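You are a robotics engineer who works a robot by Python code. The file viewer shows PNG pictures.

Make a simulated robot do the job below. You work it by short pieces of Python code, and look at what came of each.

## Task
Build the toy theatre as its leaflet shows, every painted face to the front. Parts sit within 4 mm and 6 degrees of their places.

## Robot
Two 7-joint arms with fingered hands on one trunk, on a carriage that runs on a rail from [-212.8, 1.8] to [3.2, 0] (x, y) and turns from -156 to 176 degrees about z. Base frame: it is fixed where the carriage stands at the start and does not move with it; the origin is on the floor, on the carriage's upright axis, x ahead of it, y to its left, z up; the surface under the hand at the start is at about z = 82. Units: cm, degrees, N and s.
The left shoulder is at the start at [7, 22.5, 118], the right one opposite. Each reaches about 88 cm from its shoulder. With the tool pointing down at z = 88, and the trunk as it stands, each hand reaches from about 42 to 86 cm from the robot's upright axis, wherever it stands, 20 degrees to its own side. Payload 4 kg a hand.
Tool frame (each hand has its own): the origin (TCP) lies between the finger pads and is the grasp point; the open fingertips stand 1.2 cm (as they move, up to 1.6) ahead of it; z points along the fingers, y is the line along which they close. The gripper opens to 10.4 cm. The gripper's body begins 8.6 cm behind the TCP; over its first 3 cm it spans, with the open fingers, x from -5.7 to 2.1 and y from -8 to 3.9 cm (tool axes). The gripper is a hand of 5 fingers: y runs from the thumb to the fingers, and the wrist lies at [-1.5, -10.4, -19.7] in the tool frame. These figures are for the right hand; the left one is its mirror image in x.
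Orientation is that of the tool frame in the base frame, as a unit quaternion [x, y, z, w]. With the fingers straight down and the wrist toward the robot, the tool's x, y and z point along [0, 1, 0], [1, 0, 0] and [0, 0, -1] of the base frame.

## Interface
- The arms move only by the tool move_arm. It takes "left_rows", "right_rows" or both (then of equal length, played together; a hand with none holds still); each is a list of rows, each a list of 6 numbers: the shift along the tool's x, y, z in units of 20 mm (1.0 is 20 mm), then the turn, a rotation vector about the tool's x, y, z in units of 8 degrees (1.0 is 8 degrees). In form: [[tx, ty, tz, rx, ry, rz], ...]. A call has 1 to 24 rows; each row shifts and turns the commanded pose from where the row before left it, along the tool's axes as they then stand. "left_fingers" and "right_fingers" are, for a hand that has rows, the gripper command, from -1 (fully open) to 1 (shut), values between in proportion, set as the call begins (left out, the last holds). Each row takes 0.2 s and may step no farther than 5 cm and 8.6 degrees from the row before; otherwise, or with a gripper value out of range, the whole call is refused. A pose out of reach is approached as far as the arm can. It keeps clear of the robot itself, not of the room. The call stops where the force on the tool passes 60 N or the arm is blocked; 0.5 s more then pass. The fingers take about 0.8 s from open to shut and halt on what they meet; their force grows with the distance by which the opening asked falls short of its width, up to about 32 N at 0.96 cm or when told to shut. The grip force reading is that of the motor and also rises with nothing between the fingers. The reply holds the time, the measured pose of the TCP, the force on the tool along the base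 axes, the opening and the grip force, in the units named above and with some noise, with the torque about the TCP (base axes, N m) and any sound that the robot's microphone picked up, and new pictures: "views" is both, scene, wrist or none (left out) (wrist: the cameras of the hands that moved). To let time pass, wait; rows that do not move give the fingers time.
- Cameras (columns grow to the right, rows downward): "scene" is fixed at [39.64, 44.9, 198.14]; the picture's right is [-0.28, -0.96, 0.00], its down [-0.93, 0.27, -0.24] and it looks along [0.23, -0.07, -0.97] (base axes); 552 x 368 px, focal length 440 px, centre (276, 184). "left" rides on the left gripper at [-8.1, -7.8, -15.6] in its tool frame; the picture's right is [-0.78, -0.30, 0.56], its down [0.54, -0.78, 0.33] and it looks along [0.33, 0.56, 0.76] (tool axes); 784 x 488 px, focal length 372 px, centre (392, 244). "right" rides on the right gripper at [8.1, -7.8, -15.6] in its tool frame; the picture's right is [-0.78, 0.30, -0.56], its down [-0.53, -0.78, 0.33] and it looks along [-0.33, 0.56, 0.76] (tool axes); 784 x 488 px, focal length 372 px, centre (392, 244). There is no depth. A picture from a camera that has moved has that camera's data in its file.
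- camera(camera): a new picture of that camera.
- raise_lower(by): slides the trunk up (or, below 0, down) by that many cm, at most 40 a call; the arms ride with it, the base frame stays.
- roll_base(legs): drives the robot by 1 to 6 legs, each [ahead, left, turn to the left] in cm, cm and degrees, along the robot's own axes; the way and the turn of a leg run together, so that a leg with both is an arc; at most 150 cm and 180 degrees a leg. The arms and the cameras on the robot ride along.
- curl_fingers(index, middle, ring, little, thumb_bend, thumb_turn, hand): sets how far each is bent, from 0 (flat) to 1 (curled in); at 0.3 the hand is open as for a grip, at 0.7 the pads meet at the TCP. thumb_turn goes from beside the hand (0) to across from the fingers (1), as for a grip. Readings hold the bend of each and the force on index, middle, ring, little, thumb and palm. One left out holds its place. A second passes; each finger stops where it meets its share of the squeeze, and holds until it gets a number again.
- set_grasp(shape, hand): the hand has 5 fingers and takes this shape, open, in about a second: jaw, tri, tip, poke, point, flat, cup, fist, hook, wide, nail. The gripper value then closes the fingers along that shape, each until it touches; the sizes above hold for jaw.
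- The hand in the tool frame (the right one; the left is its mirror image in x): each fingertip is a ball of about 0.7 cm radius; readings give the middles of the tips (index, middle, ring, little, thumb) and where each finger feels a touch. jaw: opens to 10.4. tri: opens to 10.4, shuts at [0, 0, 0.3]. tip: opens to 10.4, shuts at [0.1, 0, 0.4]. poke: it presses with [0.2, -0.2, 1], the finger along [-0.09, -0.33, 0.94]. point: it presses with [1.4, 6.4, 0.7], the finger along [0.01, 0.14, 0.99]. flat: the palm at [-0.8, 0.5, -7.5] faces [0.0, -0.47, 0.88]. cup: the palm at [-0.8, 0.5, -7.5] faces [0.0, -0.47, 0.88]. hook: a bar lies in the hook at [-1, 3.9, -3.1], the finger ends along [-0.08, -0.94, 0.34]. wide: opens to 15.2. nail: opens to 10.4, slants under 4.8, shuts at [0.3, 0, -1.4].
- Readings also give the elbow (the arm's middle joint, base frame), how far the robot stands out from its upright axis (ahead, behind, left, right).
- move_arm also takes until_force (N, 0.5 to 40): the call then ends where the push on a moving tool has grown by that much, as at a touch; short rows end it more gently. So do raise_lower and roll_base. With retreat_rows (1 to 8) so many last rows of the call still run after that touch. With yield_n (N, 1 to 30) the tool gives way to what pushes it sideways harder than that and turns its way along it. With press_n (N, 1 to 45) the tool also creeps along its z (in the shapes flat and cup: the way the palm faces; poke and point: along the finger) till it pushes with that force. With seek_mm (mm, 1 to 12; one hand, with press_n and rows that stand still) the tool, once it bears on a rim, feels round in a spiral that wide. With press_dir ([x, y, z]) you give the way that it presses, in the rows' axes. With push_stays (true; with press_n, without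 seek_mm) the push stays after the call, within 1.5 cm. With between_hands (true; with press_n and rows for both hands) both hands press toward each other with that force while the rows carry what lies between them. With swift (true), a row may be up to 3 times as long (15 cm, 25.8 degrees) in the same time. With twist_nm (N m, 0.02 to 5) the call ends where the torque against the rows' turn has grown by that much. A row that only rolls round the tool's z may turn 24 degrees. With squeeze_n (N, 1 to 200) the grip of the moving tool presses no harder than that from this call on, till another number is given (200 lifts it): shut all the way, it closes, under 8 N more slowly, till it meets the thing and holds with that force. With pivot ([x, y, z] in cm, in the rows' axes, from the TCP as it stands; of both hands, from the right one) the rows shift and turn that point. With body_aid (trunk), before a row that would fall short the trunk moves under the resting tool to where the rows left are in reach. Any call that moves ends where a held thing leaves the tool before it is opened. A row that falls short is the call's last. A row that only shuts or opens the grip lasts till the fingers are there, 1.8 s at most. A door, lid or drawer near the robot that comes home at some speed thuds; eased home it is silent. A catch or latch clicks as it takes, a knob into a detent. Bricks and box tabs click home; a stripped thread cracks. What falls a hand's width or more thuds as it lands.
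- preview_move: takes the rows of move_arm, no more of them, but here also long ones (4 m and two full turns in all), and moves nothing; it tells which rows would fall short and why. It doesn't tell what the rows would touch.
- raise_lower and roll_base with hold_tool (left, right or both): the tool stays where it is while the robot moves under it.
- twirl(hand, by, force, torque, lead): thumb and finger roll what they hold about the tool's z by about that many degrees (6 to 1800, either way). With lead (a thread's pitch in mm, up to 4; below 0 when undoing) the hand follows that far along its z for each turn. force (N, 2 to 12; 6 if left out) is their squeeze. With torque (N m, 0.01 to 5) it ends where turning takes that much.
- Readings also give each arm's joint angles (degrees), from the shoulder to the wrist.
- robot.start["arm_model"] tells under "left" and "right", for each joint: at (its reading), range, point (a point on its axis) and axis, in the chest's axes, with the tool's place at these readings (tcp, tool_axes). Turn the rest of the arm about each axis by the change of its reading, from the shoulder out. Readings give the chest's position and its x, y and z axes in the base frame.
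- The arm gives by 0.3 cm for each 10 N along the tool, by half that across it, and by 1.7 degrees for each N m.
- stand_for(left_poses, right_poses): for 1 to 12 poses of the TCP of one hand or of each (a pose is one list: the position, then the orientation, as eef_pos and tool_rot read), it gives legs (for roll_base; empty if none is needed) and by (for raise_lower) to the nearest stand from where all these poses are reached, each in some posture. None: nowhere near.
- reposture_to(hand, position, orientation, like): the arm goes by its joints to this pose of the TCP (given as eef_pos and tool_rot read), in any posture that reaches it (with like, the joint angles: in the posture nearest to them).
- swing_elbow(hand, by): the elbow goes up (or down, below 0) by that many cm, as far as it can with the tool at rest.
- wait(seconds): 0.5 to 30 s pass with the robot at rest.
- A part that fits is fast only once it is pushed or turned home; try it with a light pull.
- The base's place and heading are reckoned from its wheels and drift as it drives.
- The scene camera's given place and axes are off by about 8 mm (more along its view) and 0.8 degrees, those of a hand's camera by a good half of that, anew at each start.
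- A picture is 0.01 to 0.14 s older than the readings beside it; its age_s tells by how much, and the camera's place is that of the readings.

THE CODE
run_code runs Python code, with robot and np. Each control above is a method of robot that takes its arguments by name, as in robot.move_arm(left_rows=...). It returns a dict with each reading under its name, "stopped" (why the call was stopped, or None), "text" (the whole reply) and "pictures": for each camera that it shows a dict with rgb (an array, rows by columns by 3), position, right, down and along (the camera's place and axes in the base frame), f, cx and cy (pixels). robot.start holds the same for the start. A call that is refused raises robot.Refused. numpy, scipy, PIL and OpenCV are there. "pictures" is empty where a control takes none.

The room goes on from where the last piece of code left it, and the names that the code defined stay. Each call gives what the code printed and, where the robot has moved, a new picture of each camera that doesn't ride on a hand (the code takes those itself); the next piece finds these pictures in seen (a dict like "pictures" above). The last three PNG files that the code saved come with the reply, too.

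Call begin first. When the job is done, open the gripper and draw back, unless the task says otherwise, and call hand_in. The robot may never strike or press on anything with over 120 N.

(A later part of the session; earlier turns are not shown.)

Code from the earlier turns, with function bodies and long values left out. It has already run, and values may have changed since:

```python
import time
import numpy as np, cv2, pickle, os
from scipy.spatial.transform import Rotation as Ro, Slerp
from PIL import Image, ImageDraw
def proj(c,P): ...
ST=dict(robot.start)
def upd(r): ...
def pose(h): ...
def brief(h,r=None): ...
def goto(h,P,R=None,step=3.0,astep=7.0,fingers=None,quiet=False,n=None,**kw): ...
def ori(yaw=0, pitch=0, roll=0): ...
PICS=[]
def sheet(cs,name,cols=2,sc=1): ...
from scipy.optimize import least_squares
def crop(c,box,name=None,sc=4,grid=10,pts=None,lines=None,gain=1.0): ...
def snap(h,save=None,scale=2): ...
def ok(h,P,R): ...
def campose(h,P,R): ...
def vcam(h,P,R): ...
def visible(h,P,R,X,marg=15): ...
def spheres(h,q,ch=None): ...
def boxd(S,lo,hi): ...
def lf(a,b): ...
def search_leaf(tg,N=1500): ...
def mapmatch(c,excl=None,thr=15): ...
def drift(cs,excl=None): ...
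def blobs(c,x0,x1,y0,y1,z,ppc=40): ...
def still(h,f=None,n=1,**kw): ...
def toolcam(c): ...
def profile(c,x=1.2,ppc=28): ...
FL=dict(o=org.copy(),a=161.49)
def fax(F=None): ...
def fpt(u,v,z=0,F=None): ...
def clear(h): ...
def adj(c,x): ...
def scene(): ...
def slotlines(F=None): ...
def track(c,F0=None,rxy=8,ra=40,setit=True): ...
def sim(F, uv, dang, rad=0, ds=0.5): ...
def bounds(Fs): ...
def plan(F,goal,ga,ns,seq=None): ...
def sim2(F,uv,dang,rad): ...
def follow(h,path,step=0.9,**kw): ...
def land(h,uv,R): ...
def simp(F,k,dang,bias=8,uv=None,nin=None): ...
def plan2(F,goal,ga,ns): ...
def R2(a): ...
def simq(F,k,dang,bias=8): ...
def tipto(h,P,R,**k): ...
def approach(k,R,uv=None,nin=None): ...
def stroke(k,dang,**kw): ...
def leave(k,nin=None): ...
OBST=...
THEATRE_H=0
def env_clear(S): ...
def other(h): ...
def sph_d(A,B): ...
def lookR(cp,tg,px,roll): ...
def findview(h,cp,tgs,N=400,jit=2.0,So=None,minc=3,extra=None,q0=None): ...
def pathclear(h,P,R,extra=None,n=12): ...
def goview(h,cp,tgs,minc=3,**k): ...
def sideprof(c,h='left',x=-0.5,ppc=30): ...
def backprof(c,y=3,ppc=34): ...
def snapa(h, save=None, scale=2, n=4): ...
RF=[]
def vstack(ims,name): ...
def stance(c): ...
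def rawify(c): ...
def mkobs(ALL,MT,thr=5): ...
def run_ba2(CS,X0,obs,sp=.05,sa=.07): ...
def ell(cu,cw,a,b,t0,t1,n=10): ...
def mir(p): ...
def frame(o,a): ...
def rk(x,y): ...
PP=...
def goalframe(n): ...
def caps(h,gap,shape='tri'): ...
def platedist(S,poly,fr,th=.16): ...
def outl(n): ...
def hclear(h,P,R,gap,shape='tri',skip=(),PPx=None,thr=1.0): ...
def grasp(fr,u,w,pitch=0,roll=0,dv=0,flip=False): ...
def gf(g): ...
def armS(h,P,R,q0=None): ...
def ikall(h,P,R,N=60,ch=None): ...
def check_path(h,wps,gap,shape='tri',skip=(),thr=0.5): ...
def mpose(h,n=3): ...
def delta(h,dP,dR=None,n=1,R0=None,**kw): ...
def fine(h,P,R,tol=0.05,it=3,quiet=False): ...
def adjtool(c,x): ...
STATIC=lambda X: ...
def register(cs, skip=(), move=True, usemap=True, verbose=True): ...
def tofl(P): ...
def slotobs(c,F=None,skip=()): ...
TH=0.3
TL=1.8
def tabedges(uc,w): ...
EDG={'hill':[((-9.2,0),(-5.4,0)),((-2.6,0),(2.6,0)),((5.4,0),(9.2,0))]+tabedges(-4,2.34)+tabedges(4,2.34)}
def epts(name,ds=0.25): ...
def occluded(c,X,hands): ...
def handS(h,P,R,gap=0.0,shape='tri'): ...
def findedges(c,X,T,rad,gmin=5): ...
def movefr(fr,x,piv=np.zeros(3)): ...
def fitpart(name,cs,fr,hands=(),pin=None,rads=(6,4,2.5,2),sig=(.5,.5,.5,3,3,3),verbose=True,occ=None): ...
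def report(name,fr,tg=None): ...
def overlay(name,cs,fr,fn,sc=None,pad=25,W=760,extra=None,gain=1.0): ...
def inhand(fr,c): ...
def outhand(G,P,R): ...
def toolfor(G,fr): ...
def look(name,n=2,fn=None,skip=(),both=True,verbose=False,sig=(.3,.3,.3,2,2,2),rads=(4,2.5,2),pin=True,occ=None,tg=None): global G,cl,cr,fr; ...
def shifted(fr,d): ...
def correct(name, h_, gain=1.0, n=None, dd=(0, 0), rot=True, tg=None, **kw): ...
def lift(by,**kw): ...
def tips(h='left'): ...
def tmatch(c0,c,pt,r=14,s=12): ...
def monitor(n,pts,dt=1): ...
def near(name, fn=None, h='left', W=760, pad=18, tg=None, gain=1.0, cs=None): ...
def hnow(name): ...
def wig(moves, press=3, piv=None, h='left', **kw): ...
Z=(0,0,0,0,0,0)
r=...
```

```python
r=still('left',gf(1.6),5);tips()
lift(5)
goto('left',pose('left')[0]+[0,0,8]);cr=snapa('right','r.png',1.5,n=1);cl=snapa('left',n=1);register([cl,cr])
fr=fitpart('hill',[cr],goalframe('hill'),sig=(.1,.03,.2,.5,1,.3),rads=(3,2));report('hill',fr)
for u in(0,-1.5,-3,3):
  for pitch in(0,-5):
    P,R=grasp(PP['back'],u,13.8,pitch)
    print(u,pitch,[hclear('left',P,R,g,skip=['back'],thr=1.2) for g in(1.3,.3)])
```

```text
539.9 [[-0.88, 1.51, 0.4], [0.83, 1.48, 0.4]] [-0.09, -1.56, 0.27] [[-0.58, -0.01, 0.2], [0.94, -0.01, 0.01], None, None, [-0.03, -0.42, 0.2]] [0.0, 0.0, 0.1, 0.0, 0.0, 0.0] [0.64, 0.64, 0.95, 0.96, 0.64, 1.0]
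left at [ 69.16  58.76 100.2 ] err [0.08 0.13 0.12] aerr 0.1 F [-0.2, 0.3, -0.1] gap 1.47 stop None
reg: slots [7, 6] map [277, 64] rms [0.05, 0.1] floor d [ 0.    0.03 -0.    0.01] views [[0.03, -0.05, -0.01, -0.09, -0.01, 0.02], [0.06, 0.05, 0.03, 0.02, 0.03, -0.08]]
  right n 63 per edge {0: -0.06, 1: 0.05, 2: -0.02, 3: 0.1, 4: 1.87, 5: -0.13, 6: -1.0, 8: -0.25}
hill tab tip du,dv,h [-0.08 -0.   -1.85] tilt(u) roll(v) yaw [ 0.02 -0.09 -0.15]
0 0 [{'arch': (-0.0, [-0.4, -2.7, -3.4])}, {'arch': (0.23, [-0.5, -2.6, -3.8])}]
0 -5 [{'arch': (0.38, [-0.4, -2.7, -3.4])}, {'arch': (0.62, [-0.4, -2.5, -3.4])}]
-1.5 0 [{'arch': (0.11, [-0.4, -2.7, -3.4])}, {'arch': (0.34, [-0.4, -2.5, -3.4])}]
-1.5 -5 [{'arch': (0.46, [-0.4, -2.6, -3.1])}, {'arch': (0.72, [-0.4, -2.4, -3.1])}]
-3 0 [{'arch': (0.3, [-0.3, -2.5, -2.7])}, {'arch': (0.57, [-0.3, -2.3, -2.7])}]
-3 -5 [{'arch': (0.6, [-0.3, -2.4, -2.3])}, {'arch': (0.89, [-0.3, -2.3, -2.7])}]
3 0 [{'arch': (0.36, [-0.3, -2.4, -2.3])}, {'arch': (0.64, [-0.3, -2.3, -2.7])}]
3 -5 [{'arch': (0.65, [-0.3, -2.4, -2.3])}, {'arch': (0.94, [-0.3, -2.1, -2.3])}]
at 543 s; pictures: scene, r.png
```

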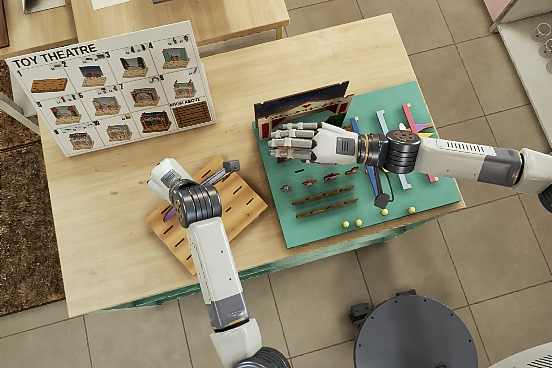

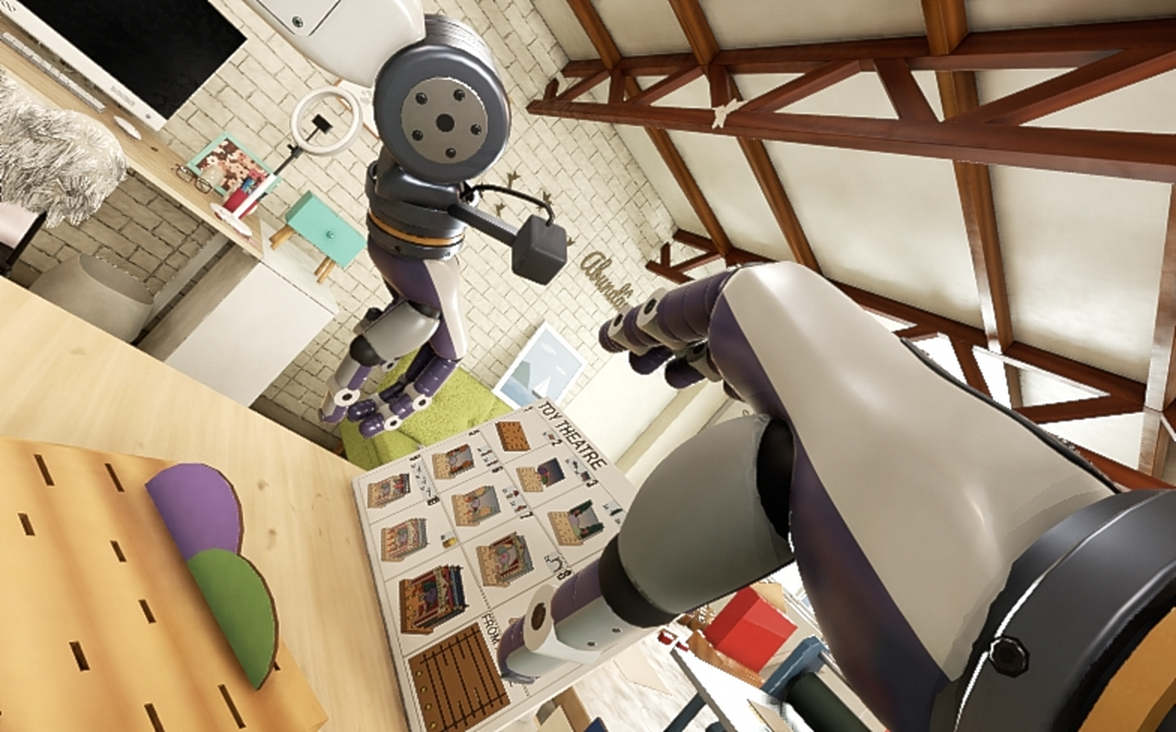

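```python
OBS1=pose('right')
PARKR=(np.array([54,-12,116.]),ori(30,20))
goto('right',[60,18,114],ori(60,45));goto('right',*PARKR);print(ST['right_joint angles'])
goto('left',[62,50,112],ori(15,0))
r=upd(robot.roll_base(legs=[[0,0,-13]]));print(r['robot x, y, heading'],r['stopped'],r['left_eef_pos'],r['chest position'])
def topedges(u0,u1,ns,w=15):
    E=[];a=u0+.15
    for n in ns: E.append(((a,w),(n-.7,w)));a=n+.7
    return E+[((a,w),(u1-.15,w))]
EDG['back']=[((-11.8,0),(-8.7,0)),((-5.3,0),(5.3,0)),((8.7,0),(11.8,0)),((-12,.3),(-12,14.7)),((12,.3),(12,14.7))]+topedges(-12,12,[-10,10])+tabedges(-7,2.94)+tabedges(7,2.94)
Pg,Rg=grasp(PP['back'],0,13.9,-2)
if ok('left',Pg+[0,0,8],Rg): goto('left',Pg+[0,0,8],Rg)
print(ST['left_joint angles'],ST['chest position'])
cl=snapa('left','l.png',2,n=2)
EDG['backtop']=topedges(-12,12,[-10,10])+[((12,11),(12,14.7)),((-12,13),(-12,14.7))]
fr=fitpart('backtop',[cl,RF[0],RF[1],RF[2]],PP['back'],[handS('left',cl['TP'],cl['TR'],1.5)],sig=(.2,.1,.1,1.5,.3,.4),rads=(3,2));print(fr[0],fr[0]+fr[1]@[0,0,14],Ro.from_matrix(PP['back'][1].T@fr[1]).as_rotvec(degrees=True))
overlay('backtop',[cl,RF[2]],fr,'a.png')
```

```text
right at [ 59.85  17.9  114.03] err [-0.15 -0.1   0.03] aerr 0.4 F [0.7, -0.7, 0.0] gap 10.19 stop None
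right at [ 54.2  -11.73 116.28] err [0.2  0.27 0.28] aerr 0.4 F [-0.1, 0.4, -0.2] gap 10.19 stop None
[78.2, 59.1, -64.2, 131.6, -123.5, 64.1, -133.1]
left at [ 62.    49.97 111.92] err [ 0.   -0.03 -0.08] aerr 0.2 F [0.0, 0.8, 0.6] gap 1.47 stop None
[3.35, -0.26, -11.2] None [71.51, 36.1, 111.83] [3.01, 0.14, 125.65]
left at [ 83.38  24.99 106.69] err [-0.14 -0.16  0.08] aerr 0.1 F [0.3, 0.6, 0.0] gap 1.47 stop None
[73.0, 40.5, -51.4, 58.2, 51.6, -72.5, 20.7] [3.08, -0.03, 125.9]
  left n 45 per edge {0: 0.09, 1: 0.06, 2: -0.1, 3: -0.11, 4: 0.66}
  right n 46 per edge {0: -0.15, 1: -0.12, 2: -1.86, 3: -0.2, 4: 0.13}
  right n 54 per edge {0: -0.3, 1: 0.03, 2: -0.04, 3: -0.75, 4: 1.51}
  right n 59 per edge {0: 0.1, 1: 0.05, 2: -0.05, 3: 0.03, 4: 2.42}
[80.77 25.   84.45] [83.54 24.97 98.18] [-11.43   0.04   0.03]
at 554 s; pictures: scene, l.png, a.png
```

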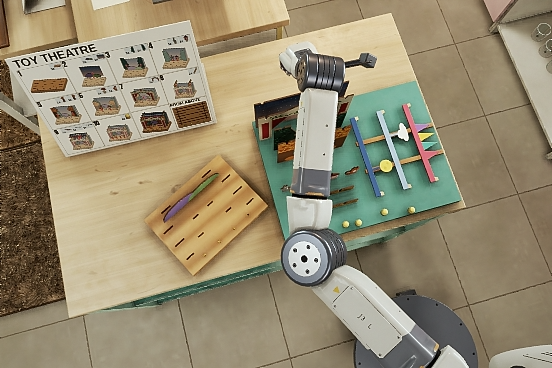

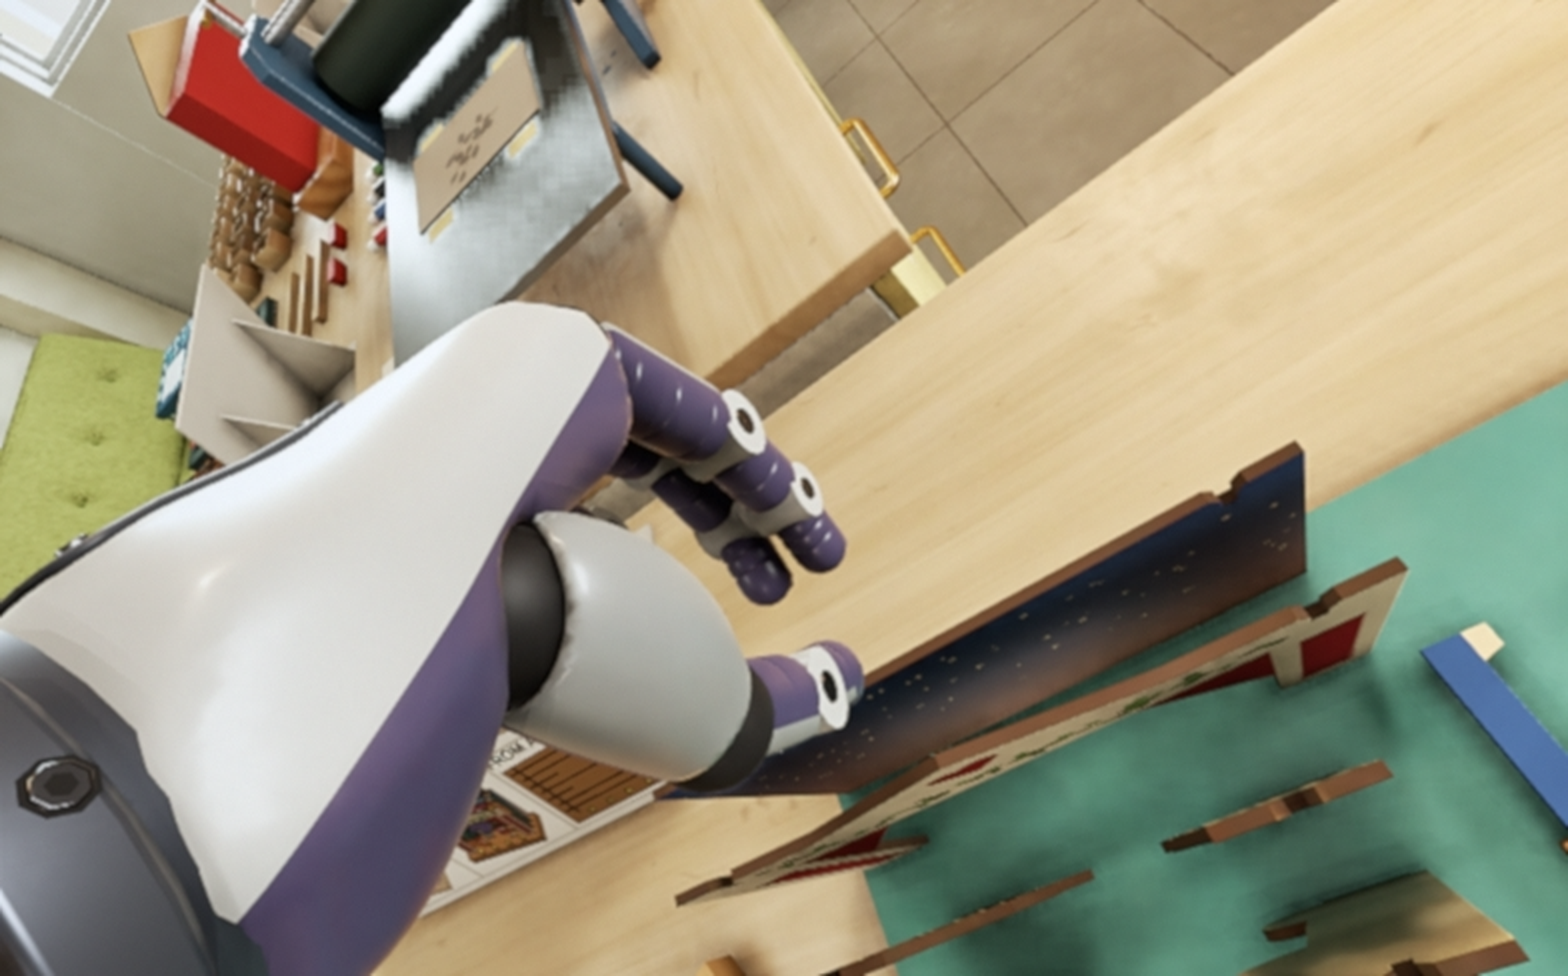

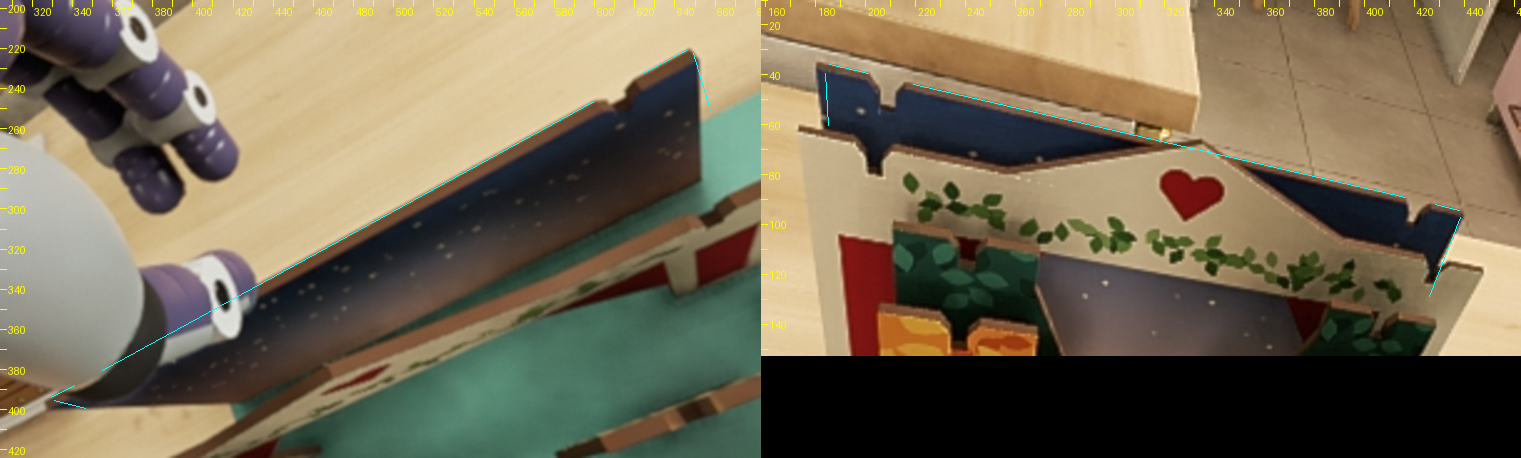

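```python
def topedges(u0,u1,ns,w=15):
    E=[];a=u0+.15
    for n in ns: E.append(((n-.7,w),(a,w)));a=n+.7
    return E+[((u1-.15,w),(a,w))]
def cam_pts(name,c,fr,ds=0.25,both=3.5,th=None):
    th=th or TH;o,M=fr;cp=M.T@(c['position']-o);Pn=[];Tn=[];Id=[];s=-1 if cp[1]<0 else 1
    for k,e in enumerate(EDG[name]):
        a,b=np.array([e[0][0],0,e[0][1]],float),np.array([e[1][0],0,e[1][1]],float);L=np.linalg.norm(b-a);t=(b-a)/L;nrm=np.array([t[2],0,-t[0]]);mid=(a+b)/2
        if len(e)>2: vs=[s] if s<0 else []   # painted edge on the front face
        elif nrm@(cp-mid)<=0: vs=[s]
        else:
            q=proj(c,[o+M@(mid+[0,-th/2,0]),o+M@(mid+[0,th/2,0]),o+M@(mid+[0,-th/2,0]+t*.01)]);tt=q[2]-q[0];tt/=np.linalg.norm(tt);wd=abs(tt[0]*(q[1]-q[0])[1]-tt[1]*(q[1]-q[0])[0])
            vs=[-s,s] if wd>both else [-s]
        for j,v in enumerate(vs):
            for x in np.linspace(0,1,max(3,min(24,int(L/ds)+1))):Pn.append(a+(b-a)*x+[0,v*th/2,0]);Tn.append(t);Id.append(k+j*100)
    return np.array(Pn),np.array(Tn),np.array(Id)
def fitpart(name,cs,fr,hands=(),pin=None,rads=(6,4,2.5,2),sig=(.5,.5,.5,3,3,3),verbose=True,occ=None,piv=np.zeros(3),use=None):
    x=np.zeros(6);piv=np.array(piv,float)
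    for rad in rads:
        f1=movefr(fr,x,piv);o,M=f1;D=[]
        for c in cs:
            Pn,Tn,Id=cam_pts(name,c,f1);X=o+Pn@M.T
            q,n,g=findedges(c,X,Tn@M.T,rad);g&=~occluded(c,X,hands)
            if occ is not None:g&=~occ(c,X)
            if use is not None:g&=use(Pn)
            D.append((q[g],n[g],Pn[g],Id[g]))
        def res(y,part=False):
            o,M=movefr(fr,y,piv)
            r=[((proj(c,o+Pn@M.T)-q)*n).sum(1)/.35 if len(q) else np.zeros(0) for c,(q,n,Pn,Id) in zip(cs,D)]
            if part:return r
            r=np.concatenate(r);sc=1.5 if rad<4 else 4
            r=np.sign(r)*sc*np.sqrt(np.log1p((r/sc)**2))*.6
            return np.concatenate([r,[(pin-o)@M[:,1]/.05] if pin is not None else [],y/np.array(sig)])
        x=least_squares(res,x).x
    r=res(x,True)
    if verbose:
        for c,ri,(q,n,Pn,Id) in zip(cs,r,D): print(' ',c['h'],'n',len(ri),'per edge',{int(k):round(float(np.median(ri[Id==k])*.35),1) for k in np.unique(Id)})
    return movefr(fr,x,piv)
def overlay(name,cs,fr,fn,pad=20,W=760,gain=1.0,H=900):
    o,M=fr;ims=[]
    for c in cs:
        Pn,_,Id=cam_pts(name,c,fr);L=[o+Pn[Id==k][[0,-1]]@M.T for k in np.unique(Id)]
        uv=proj(c,np.array(L).reshape(-1,3));lo=np.maximum(uv.min(0)-pad,0);hi=np.minimum(uv.max(0)+pad,[784,488]);s=min(W/(hi[0]-lo[0]),H/(hi[1]-lo[1]))
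        ims.append(crop(c,(*lo,*hi),None,s,lines=L,gain=gain))
    S=Image.new('RGB',(sum(i.width for i in ims),max(i.height for i in ims)));x=0
    for i in ims:S.paste(i,(x,0));x+=i.width
    S.save(fn)
def platesocc(skip):
    def f(c,X):
        m=np.zeros(len(X),bool)
        for n,(o,M) in PP.items():
            if n in skip:continue
            a=M.T@(c['position']-o);B=(X-o)@M
            for v in(-.2,.2):
                t=(v-a[1])/(B[:,1]-a[1]+1e-9);Q=a+(B-a)*t[:,None];Q[:,1]=0
                m|=(t>0)&(t<.995)&(platedist(np.c_[o+Q@M.T,np.zeros(len(Q))],outl(n),(o,M))<.25)
        return m
    return f
EDG['back']=[((-11.8,0),(-8.7,0)),((-5.3,0),(5.3,0)),((8.7,0),(11.8,0)),((-12,14.7),(-12,.3)),((12,.3),(12,14.7))]+topedges(-12,12,[-10,10])+tabedges(-7,2.94)+tabedges(7,2.94)
fr=fitpart('back',[cl]+RF[:3],shifted(PP['back'],[0,-.1,0]),[handS('left',cl['TP'],cl['TR'],1.5)],sig=(.2,.1,.1,1.5,.3,.4),rads=(3,2,2),occ=platesocc(['back']),use=lambda P:P[:,2]>-.01);print(fr[0],fr[0]+fr[1]@[0,0,14],Ro.from_matrix(PP['back'][1].T@fr[1]).as_rotvec(degrees=True))
overlay('back',[cl,RF[2]],fr,'a.png')
```

```text
left n 149 per edge {0: 0.1, 1: 0.1, 2: 0.0, 3: -0.0, 4: -0.0, 5: -0.8, 6: -1.2, 7: -1.2, 105: 0.5, 106: 0.2, 107: 0.2}
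  right n 38 per edge {1: -0.2, 3: -1.5, 4: -0.3, 5: 0.2, 6: 0.2, 7: 1.9}
  right n 37 per edge {1: -0.3, 3: -1.4, 4: -0.6, 5: 0.2, 6: -0.1, 7: -0.0}
  right n 47 per edge {1: -0.2, 3: -1.7, 4: -0.2, 5: -0.2, 6: -0.2, 7: -0.0}
[83.35 25.05 84.22] [83.37 25.04 98.22] [-0.06  0.02 -0.03]
at 554 s; pictures: a.png
```

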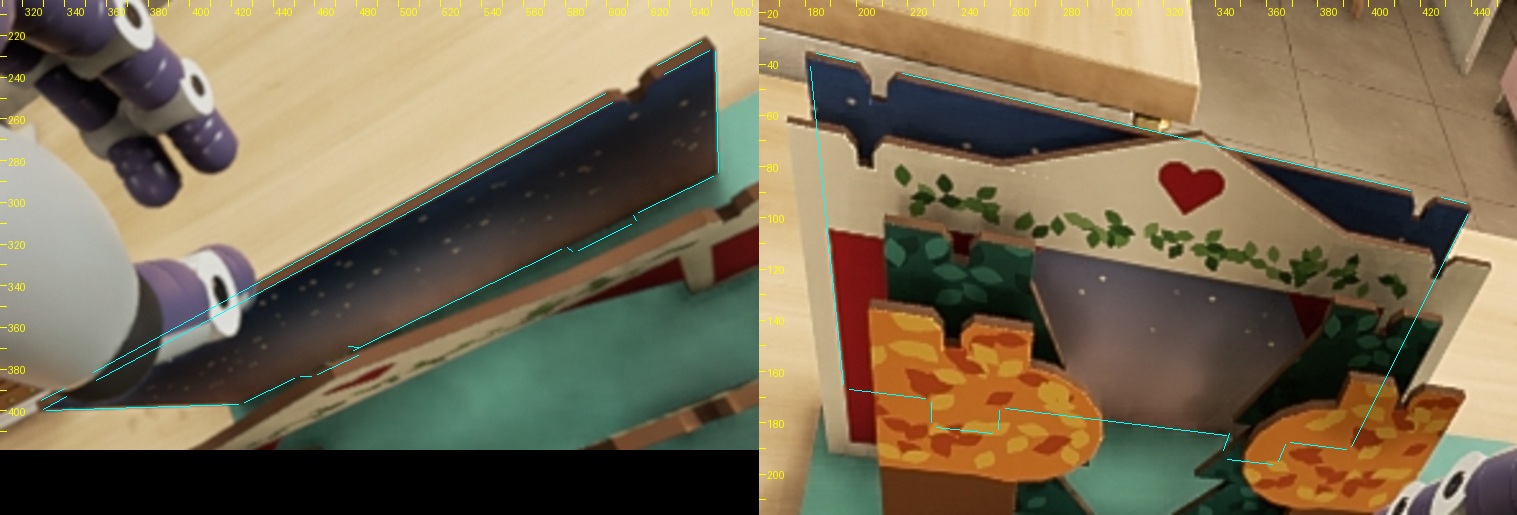

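```python
TH=0.36
PP['back']=frame([83.42,25.1,84.3],-0.5)
def stepto(h,P,R,step=0.8,**kw):
    P0,R0=mpose(h,1);return delta(h,np.array(P)-P0,R@R0.T,n=max(2,int(np.linalg.norm(P-P0)/step)+1,int(np.degrees(np.linalg.norm(Ro.from_matrix(R@R0.T).as_rotvec()))/6)+1),R0=R0,**kw)
def settle(h,P,R,tol=0.1,it=3):
    for i in range(it):
        P0,R0=mpose(h,1);e=np.array(P)-P0
        if np.abs(e).max()<tol:break
        delta(h,e*0.6,Ro.from_rotvec(Ro.from_matrix(R@R0.T).as_rotvec()*.6).as_matrix(),n=2,R0=R0)
    print('settled err',pose(h)[0]-P)
Pg,Rg=grasp(PP['back'],0,13.9,-2,dv=0.08)
print(check_path('left',[(Pg+[0,0,5],Rg),(Pg,Rg)],1.2))
still('left',gf(1.3),3)
stepto('left',Pg+[0,0,2.8],Rg);settle('left',Pg+[0,0,2.8],Rg)
c=snap('left');crop(c,(300,180,680,430),'a.png',3.5)
r=lift(-2.8,until_force=2.5);brief('left');print(pose('left')[0]-Pg)
c=snap('left');crop(c,(300,180,680,430),'b.png',3.5);
```

```text
{'back': (0.36, [0.0, -1.4, 0.3], [83.5, 25.1, 99.3]), 'arch': (0.18, [-0.4, -2.7, -3.4], [83.5, 25.1, 98.5])}
settled err [0.02 0.12 0.15]
left pos [83.61 25.14 98.64] F [1.2, 1.1, -0.2] M [0.0, -0.02, 0.01] gap 1.22 ff [0.0, 0.0, 0.0, 0.0, 0.0, 0.0] stop None
[0.1  0.04 0.09]
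at 563 s; pictures: scene, a.png, b.png
```

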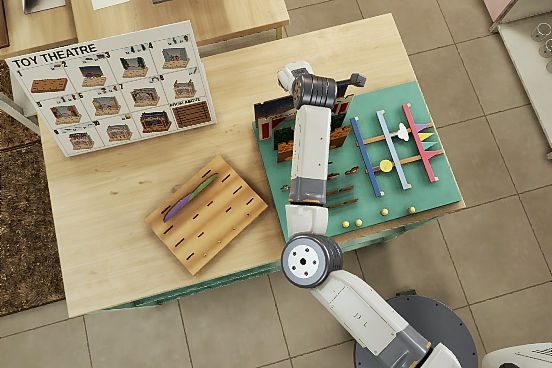

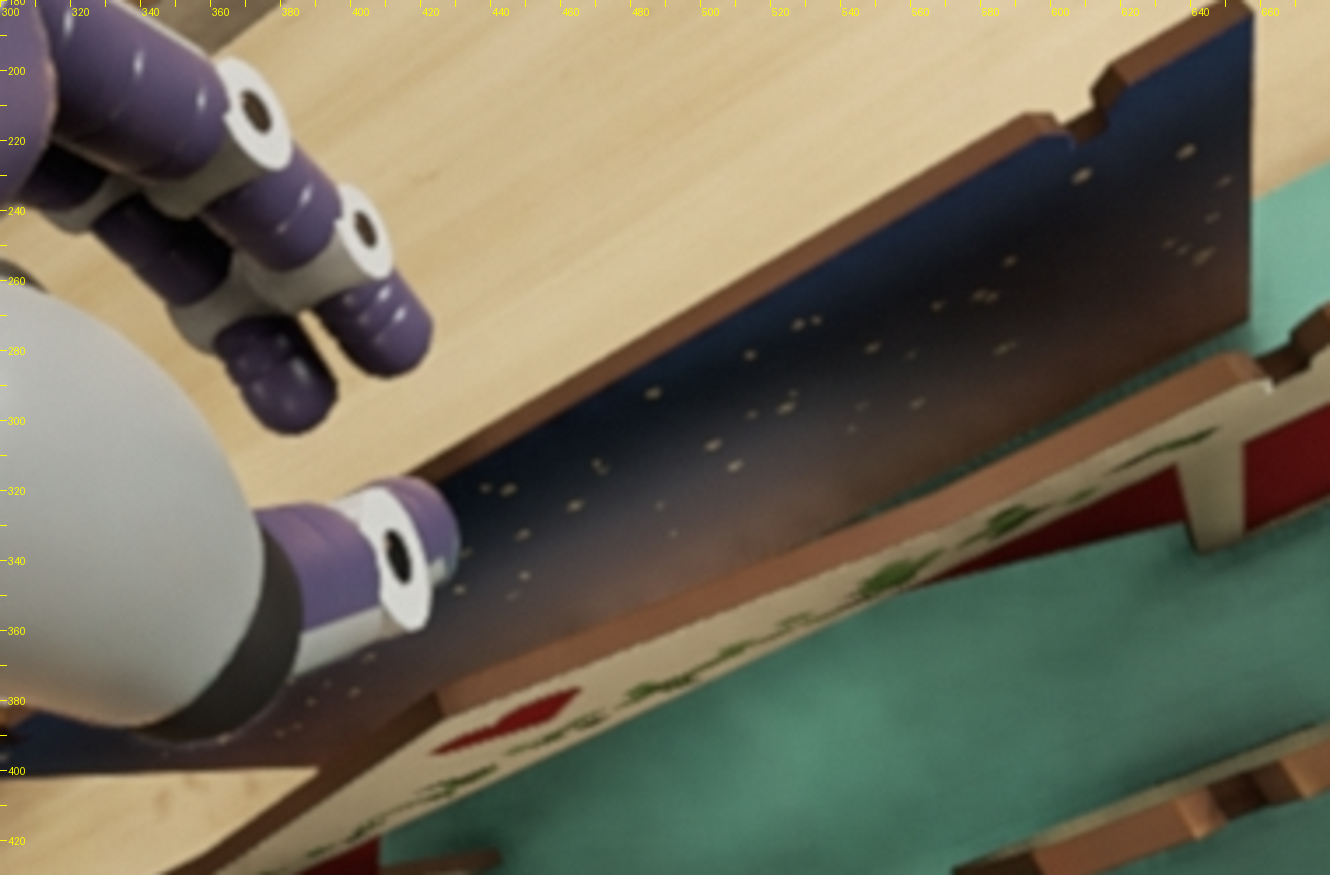

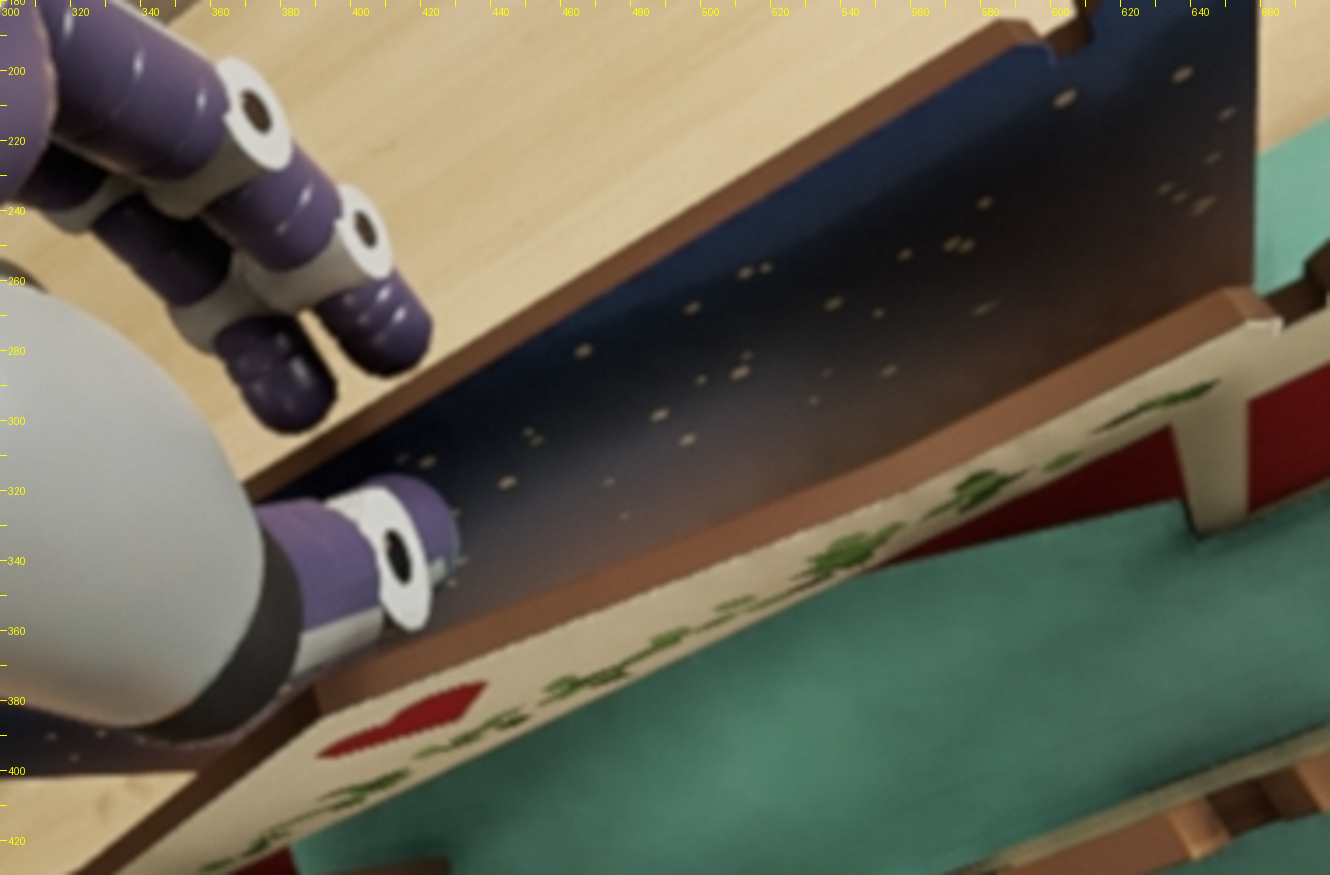

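```python
r=lift(-0.35,until_force=2.5);delta('left',[-.1,0,0],n=2);brief('left')
r=still('left',1,4,squeeze_n=200);r=still('left',None,3);brief('left');tips()
P,R=mpose('left',2);G=(R.T@(PP['back'][0]-P),R.T@PP['back'][1])
r=lift(2.6,until_force=6);brief('left');tips()
cl=snapa('left','l.png',2,n=1)
```

```text
left pos [83.42 25.28 98.27] F [0.6, 0.7, 0.0] M [0.01, 0.0, 0.01] gap 1.22 ff [0.0, 0.1, 0.0, 0.0, 0.1, 0.0] stop None
left pos [83.4  25.31 98.27] F [-0.4, 0.1, -0.3] M [0.0, -0.09, 0.02] gap 0.0 ff [17.1, 14.1, 0.0, 0.1, 30.8, 0.1] stop None
567.3 [[-0.9, 0.64, 0.51], [0.75, 0.59, 0.28]] [-0.03, -0.61, 0.29] [[-0.91, 0.23, 0.51], [0.8, 0.17, 0.37], None, None, [0.0, -0.15, 0.21]] [17.1, 14.1, 0.0, 0.1, 30.8, 0.1] [0.69, 0.7, 1.0, 1.0, 0.71, 1.0]
left pos [ 83.4   25.36 100.8 ] F [0.2, -0.5, -0.5] M [0.02, 0.0, 0.0] gap 0.0 ff [15.5, 15.3, 0.0, 0.0, 30.7, 0.0] stop None
570.6 [[-0.95, 0.64, 0.45], [0.75, 0.59, 0.28]] [-0.03, -0.61, 0.29] [[-0.91, 0.17, 0.39], [0.79, 0.18, 0.34], None, None, [0.01, -0.26, 0.33]] [15.5, 15.3, 0.0, 0.0, 30.7, 0.0] [0.69, 0.7, 1.0, 1.0, 0.71, 1.0]
at 571 s; pictures: scene, l.png
```

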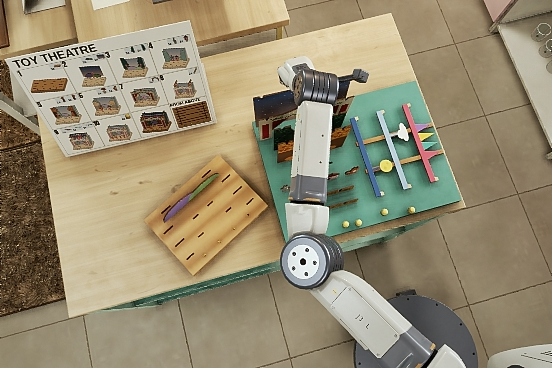

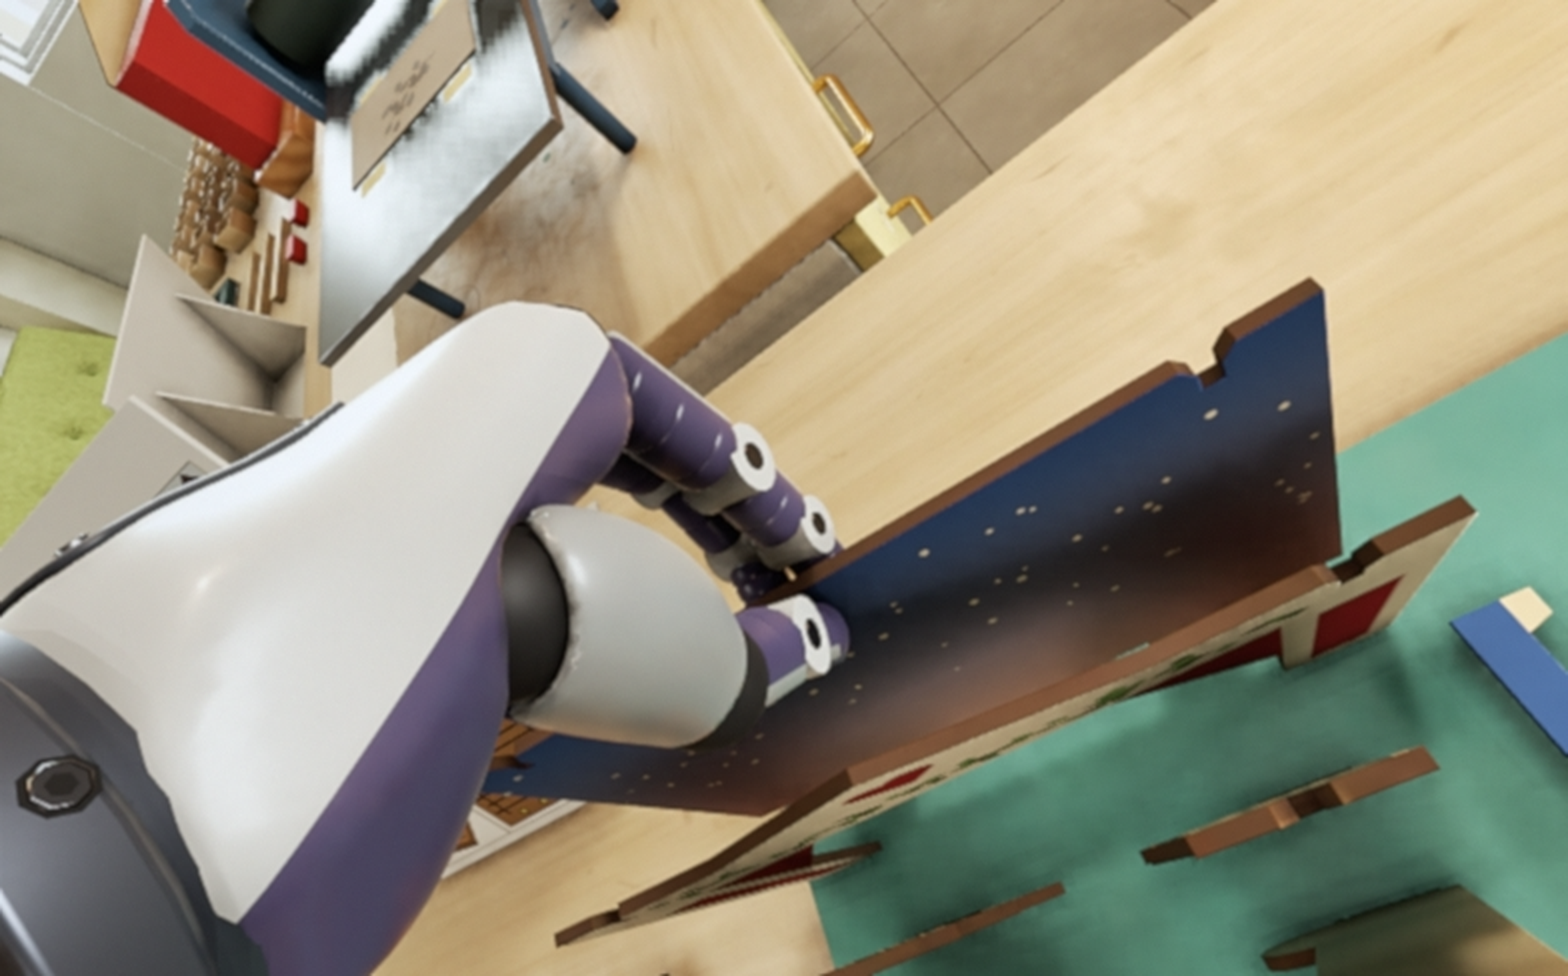

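```python
lift(6);r=delta('left',[0,0,13],n=9,until_force=5);brief('left');print(outhand(G,*pose('left'))[0])
if not r['stopped']:
    goto('left',[72,38,120.5],ori(5,-2),step=1.5,astep=3)
    r=upd(robot.roll_base(legs=[[0,0,11]]));print(r['robot x, y, heading'],r['stopped'],r['left_eef_pos'],r['chest position'],r['left_joint angles'])
    r=upd(robot.raise_lower(by=-3));print(r['chest position']);tips()
cl=snapa('left','l.png',1.5,n=1)
```

```text
left pos [ 83.34  25.25 119.92] F [-0.2, -0.6, -1.1] M [-0.01, 0.02, 0.01] gap 0.0 ff [15.5, 13.9, 0.1, 0.0, 29.5, 0.0] stop None
[ 83.32  25.07 105.93]
left at [ 72.15  38.19 120.45] err [ 0.15  0.19 -0.05] aerr 0.5 F [0.3, -0.3, -0.8] gap 0.0 stop None
[3.21, -0.22, -0.4] None [63.61, 50.59, 120.61] [3.11, -0.08, 131.36] [69.1, 66.6, -44.0, 83.1, 63.0, -83.0, 24.4]
[2.93, -0.08, 128.4]
584.1 [[-0.95, 0.64, 0.45], [0.9, 0.58, 0.27]] [-0.03, -0.61, 0.29] [[-0.93, 0.18, 0.42], [0.88, 0.23, 0.31], None, None, [0.0, -0.24, 0.24]] [15.8, 14.2, 0.0, 0.1, 30.0, 0.1] [0.69, 0.7, 1.0, 1.0, 0.71, 1.0]
at 585 s; pictures: scene, l.png
```

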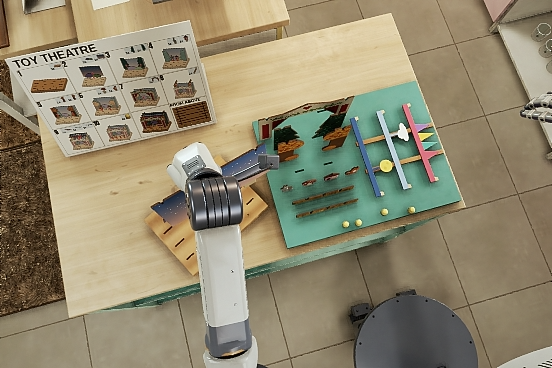

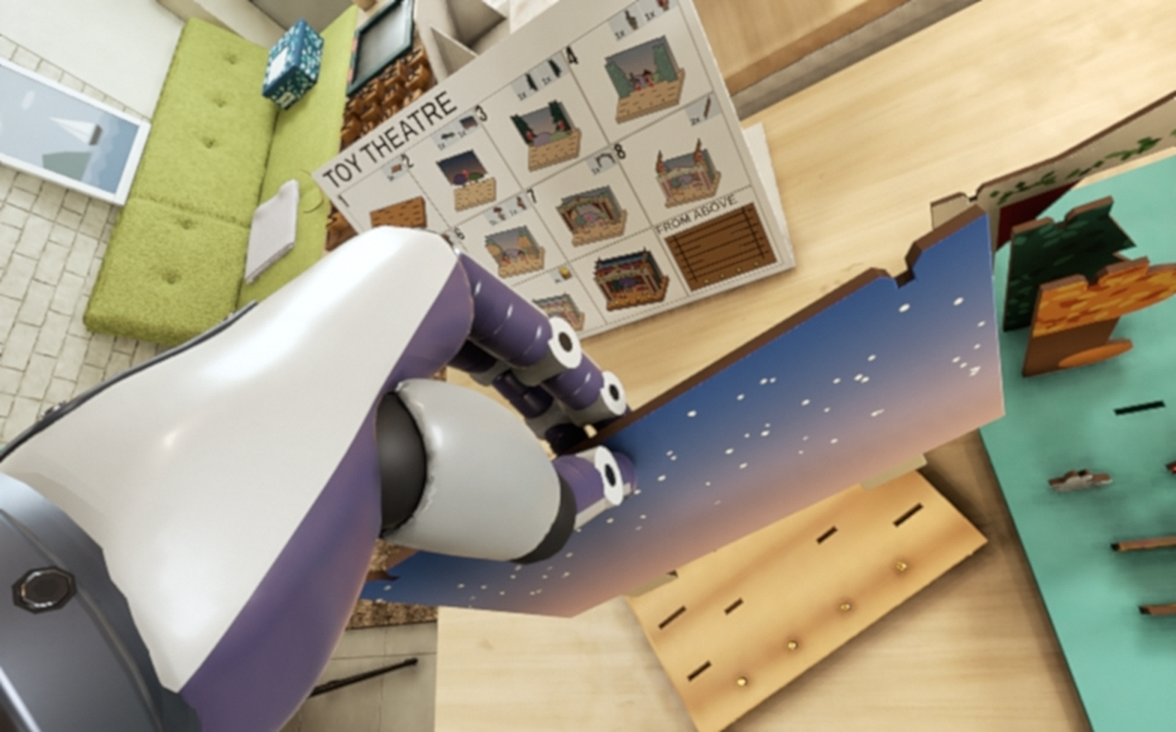

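```python
DROP=5.0
def env_clear(S):
    S=np.r_[S,S-[0,0,DROP,0]]
    d=min(boxd(S,*b) for b in OBST.values())
    if THEATRE_H>0:
        U,V=fax();Q=S.copy();Q[:,:3]=(S[:,:3]-FL['o'])@np.stack([U,V,[0,0,1]],1)
        d=min(d,boxd(Q,[-12.2,-8.5,-2],[12.2,8.6,THEATRE_H]))
    return d
OBST['tall']=([71.5,13,80],[80.2,37.5,102])
THEATRE_H=18
lift(-8)
P1,R1=toolfor(G,shifted(goalframe('back'),[0,0,TL+7]))
goto('left',P1+[0,0,2],R1,step=1.5,astep=3);goto('left',P1,R1,step=1);print(ST['left_joint angles'],ST['chest position'],pose('right')[0])
TG=[fpt(u,6.75,z) for u in(-12,12) for z in(0,20)]+[fpt(8,-7,0)]
goview('right',[50,22,110],TG,jit=2.5,minc=3)
cr=snapa('right','r.png',1.5,n=1);print(cr['position'],ST['right_joint angles'])
look('back',fn='a.png',verbose=True,rads=(8,5,3,2),sig=(.4,.3,.3,3,3,3),occ=platesocc(['back']))
```

```text
left at [ 71.01  59.78 109.06] err [ 0.01  0.01 -0.14] aerr 0.1 F [0.3, -0.1, -1.4] gap 0.0 stop None
left at [ 71.09  59.78 107.01] err [ 0.09  0.01 -0.19] aerr 0.2 F [0.5, -0.1, -1.2] gap 0.0 stop None
[78.5, 51.7, -45.6, 47.0, 50.2, -75.5, 14.5] [3.11, 0.05, 120.44] [ 53.98 -13.26 110.67]
views 119 49
right at [ 63.59  33.49 106.14] err [0.2  0.17 0.22] aerr 0.1 F [0.3, 0.3, 0.2] gap 10.19 stop None
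[ 49.58  20.61 111.46] [79.9, -8.4, -92.0, 58.4, -129.8, -1.4, -143.6]
reg: slots [7, 10] map [301, 15] rms [0.11, 0.13] floor d [-0.   -0.   -0.    0.02] views [[0.01, 0.0, 0.1, -0.03, 0.02, 0.02], [0.02, 0.01, -0.04, -0.02, -0.02, -0.07]]
  left n 92 per edge {0: 0.1, 1: -1.3, 3: 0.1, 4: 2.8, 6: -0.0, 7: -2.0, 8: 0.1, 9: -0.6, 10: 1.3, 11: -0.6, 12: 2.3, 106: -0.5, 107: -1.7, 110: -0.0}
  right n 167 per edge {0: 0.1, 1: -0.1, 2: -0.5, 3: -0.0, 4: -0.2, 5: 0.2, 6: -0.4, 7: -0.3, 8: 0.1, 9: 0.2, 10: -0.4, 11: 0.1, 12: -0.7, 13: 0.1}
back tab tip du,dv,h [ 0.02 -1.4   7.01] tilt(u) roll(v) yaw [-6.2  -0.67 -3.05]
at 596 s; pictures: scene, r.png, a.png
```

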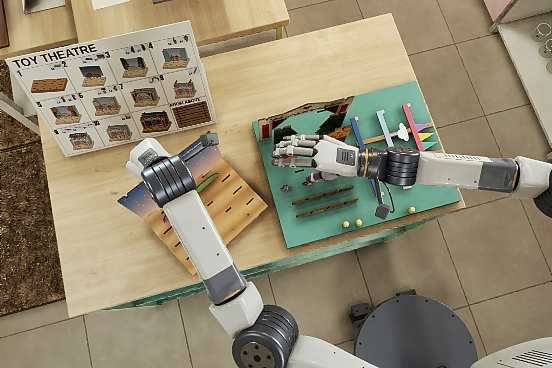

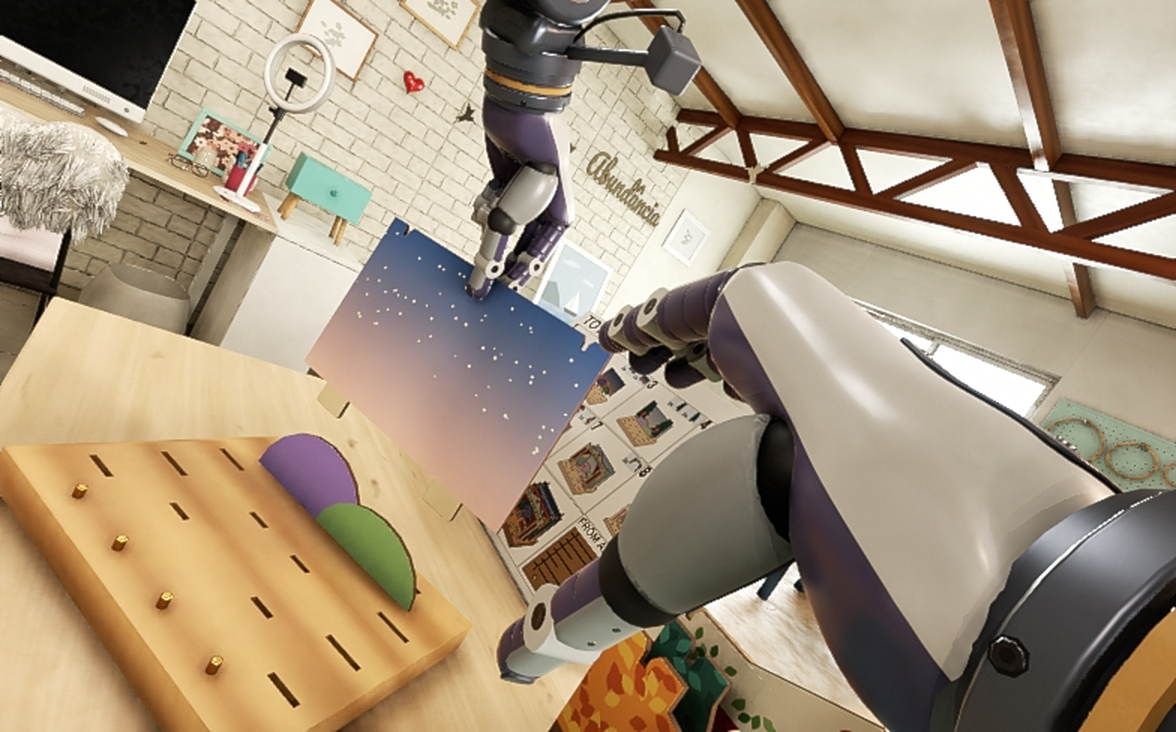

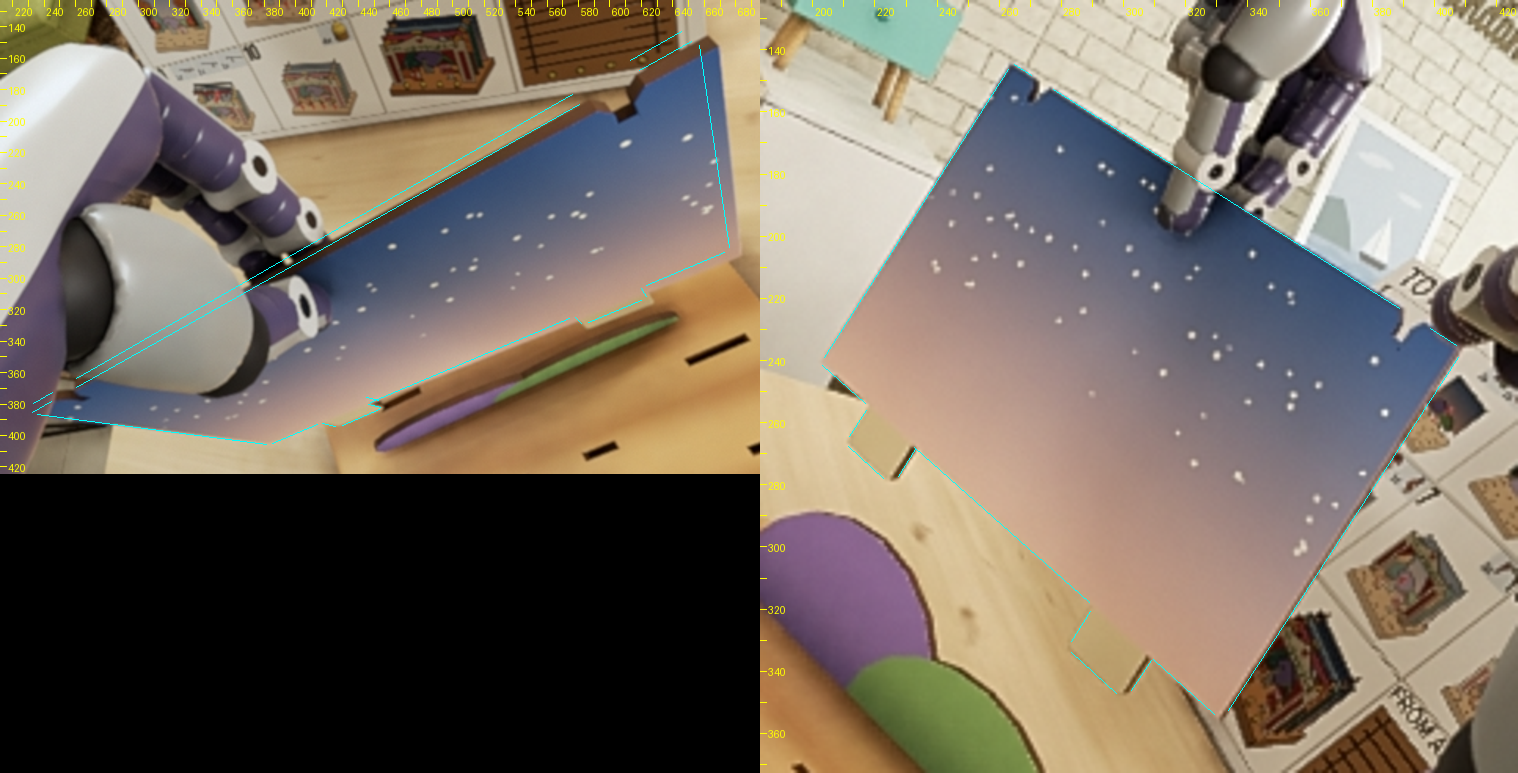

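```python
old=[c for c in PICS if c['h']=='left'][-3:]
monitor(5,[(645,165),(665,215),(655,255),(410,320)],1)
def fitpts(fr,obs,piv=np.zeros(3),sig=(1,1,1,6,6,6)):
    def res(y):
        o,M=movefr(fr,y,np.array(piv,float));return np.r_[np.concatenate([proj(c,o+M@[u,-TH/2,w])[0]-uv for c,(u,w),uv in obs]),y/np.array(sig)]
    s=least_squares(res,np.zeros(6));print('pt res',s.fun[:-6].round(1));return movefr(fr,s.x,np.array(piv,float))
sheet([np.array(crop(c,(220,130,700,430),None,1.6,grid=0)) for c in old+[PICS[-1]]],'a.png',2)
```

```text
596.9 [[-0.0, 0.0], [0.1, -0.0], [-0.0, -0.0], [0.0, -0.0]] [17.0, 14.8, 0.1, 0.0, 31.7, 0.1]
597.9 [[-0.2, -4.0], [-5.0, -2.4], [-5.5, -2.1], [0.6, 0.4]] [17.3, 15.3, 0.0, 0.1, 32.3, 0.0]
598.9 [[-0.2, -3.9], [-5.0, -2.4], [-5.5, -2.1], [0.6, 0.4]] [17.2, 15.3, 0.1, 0.0, 32.4, 0.0]
599.9 [[-0.2, -3.9], [-5.0, -2.4], [-5.5, -2.1], [0.6, 0.4]] [17.2, 15.3, 0.1, 0.0, 32.3, 0.0]
600.9 [[-0.1, -6.7], [-6.8, -4.2], [-7.1, -4.2], [0.8, -0.1]] [16.0, 15.0, 0.1, 0.0, 31.1, 0.0]
at 601 s; pictures: scene, a.png
```

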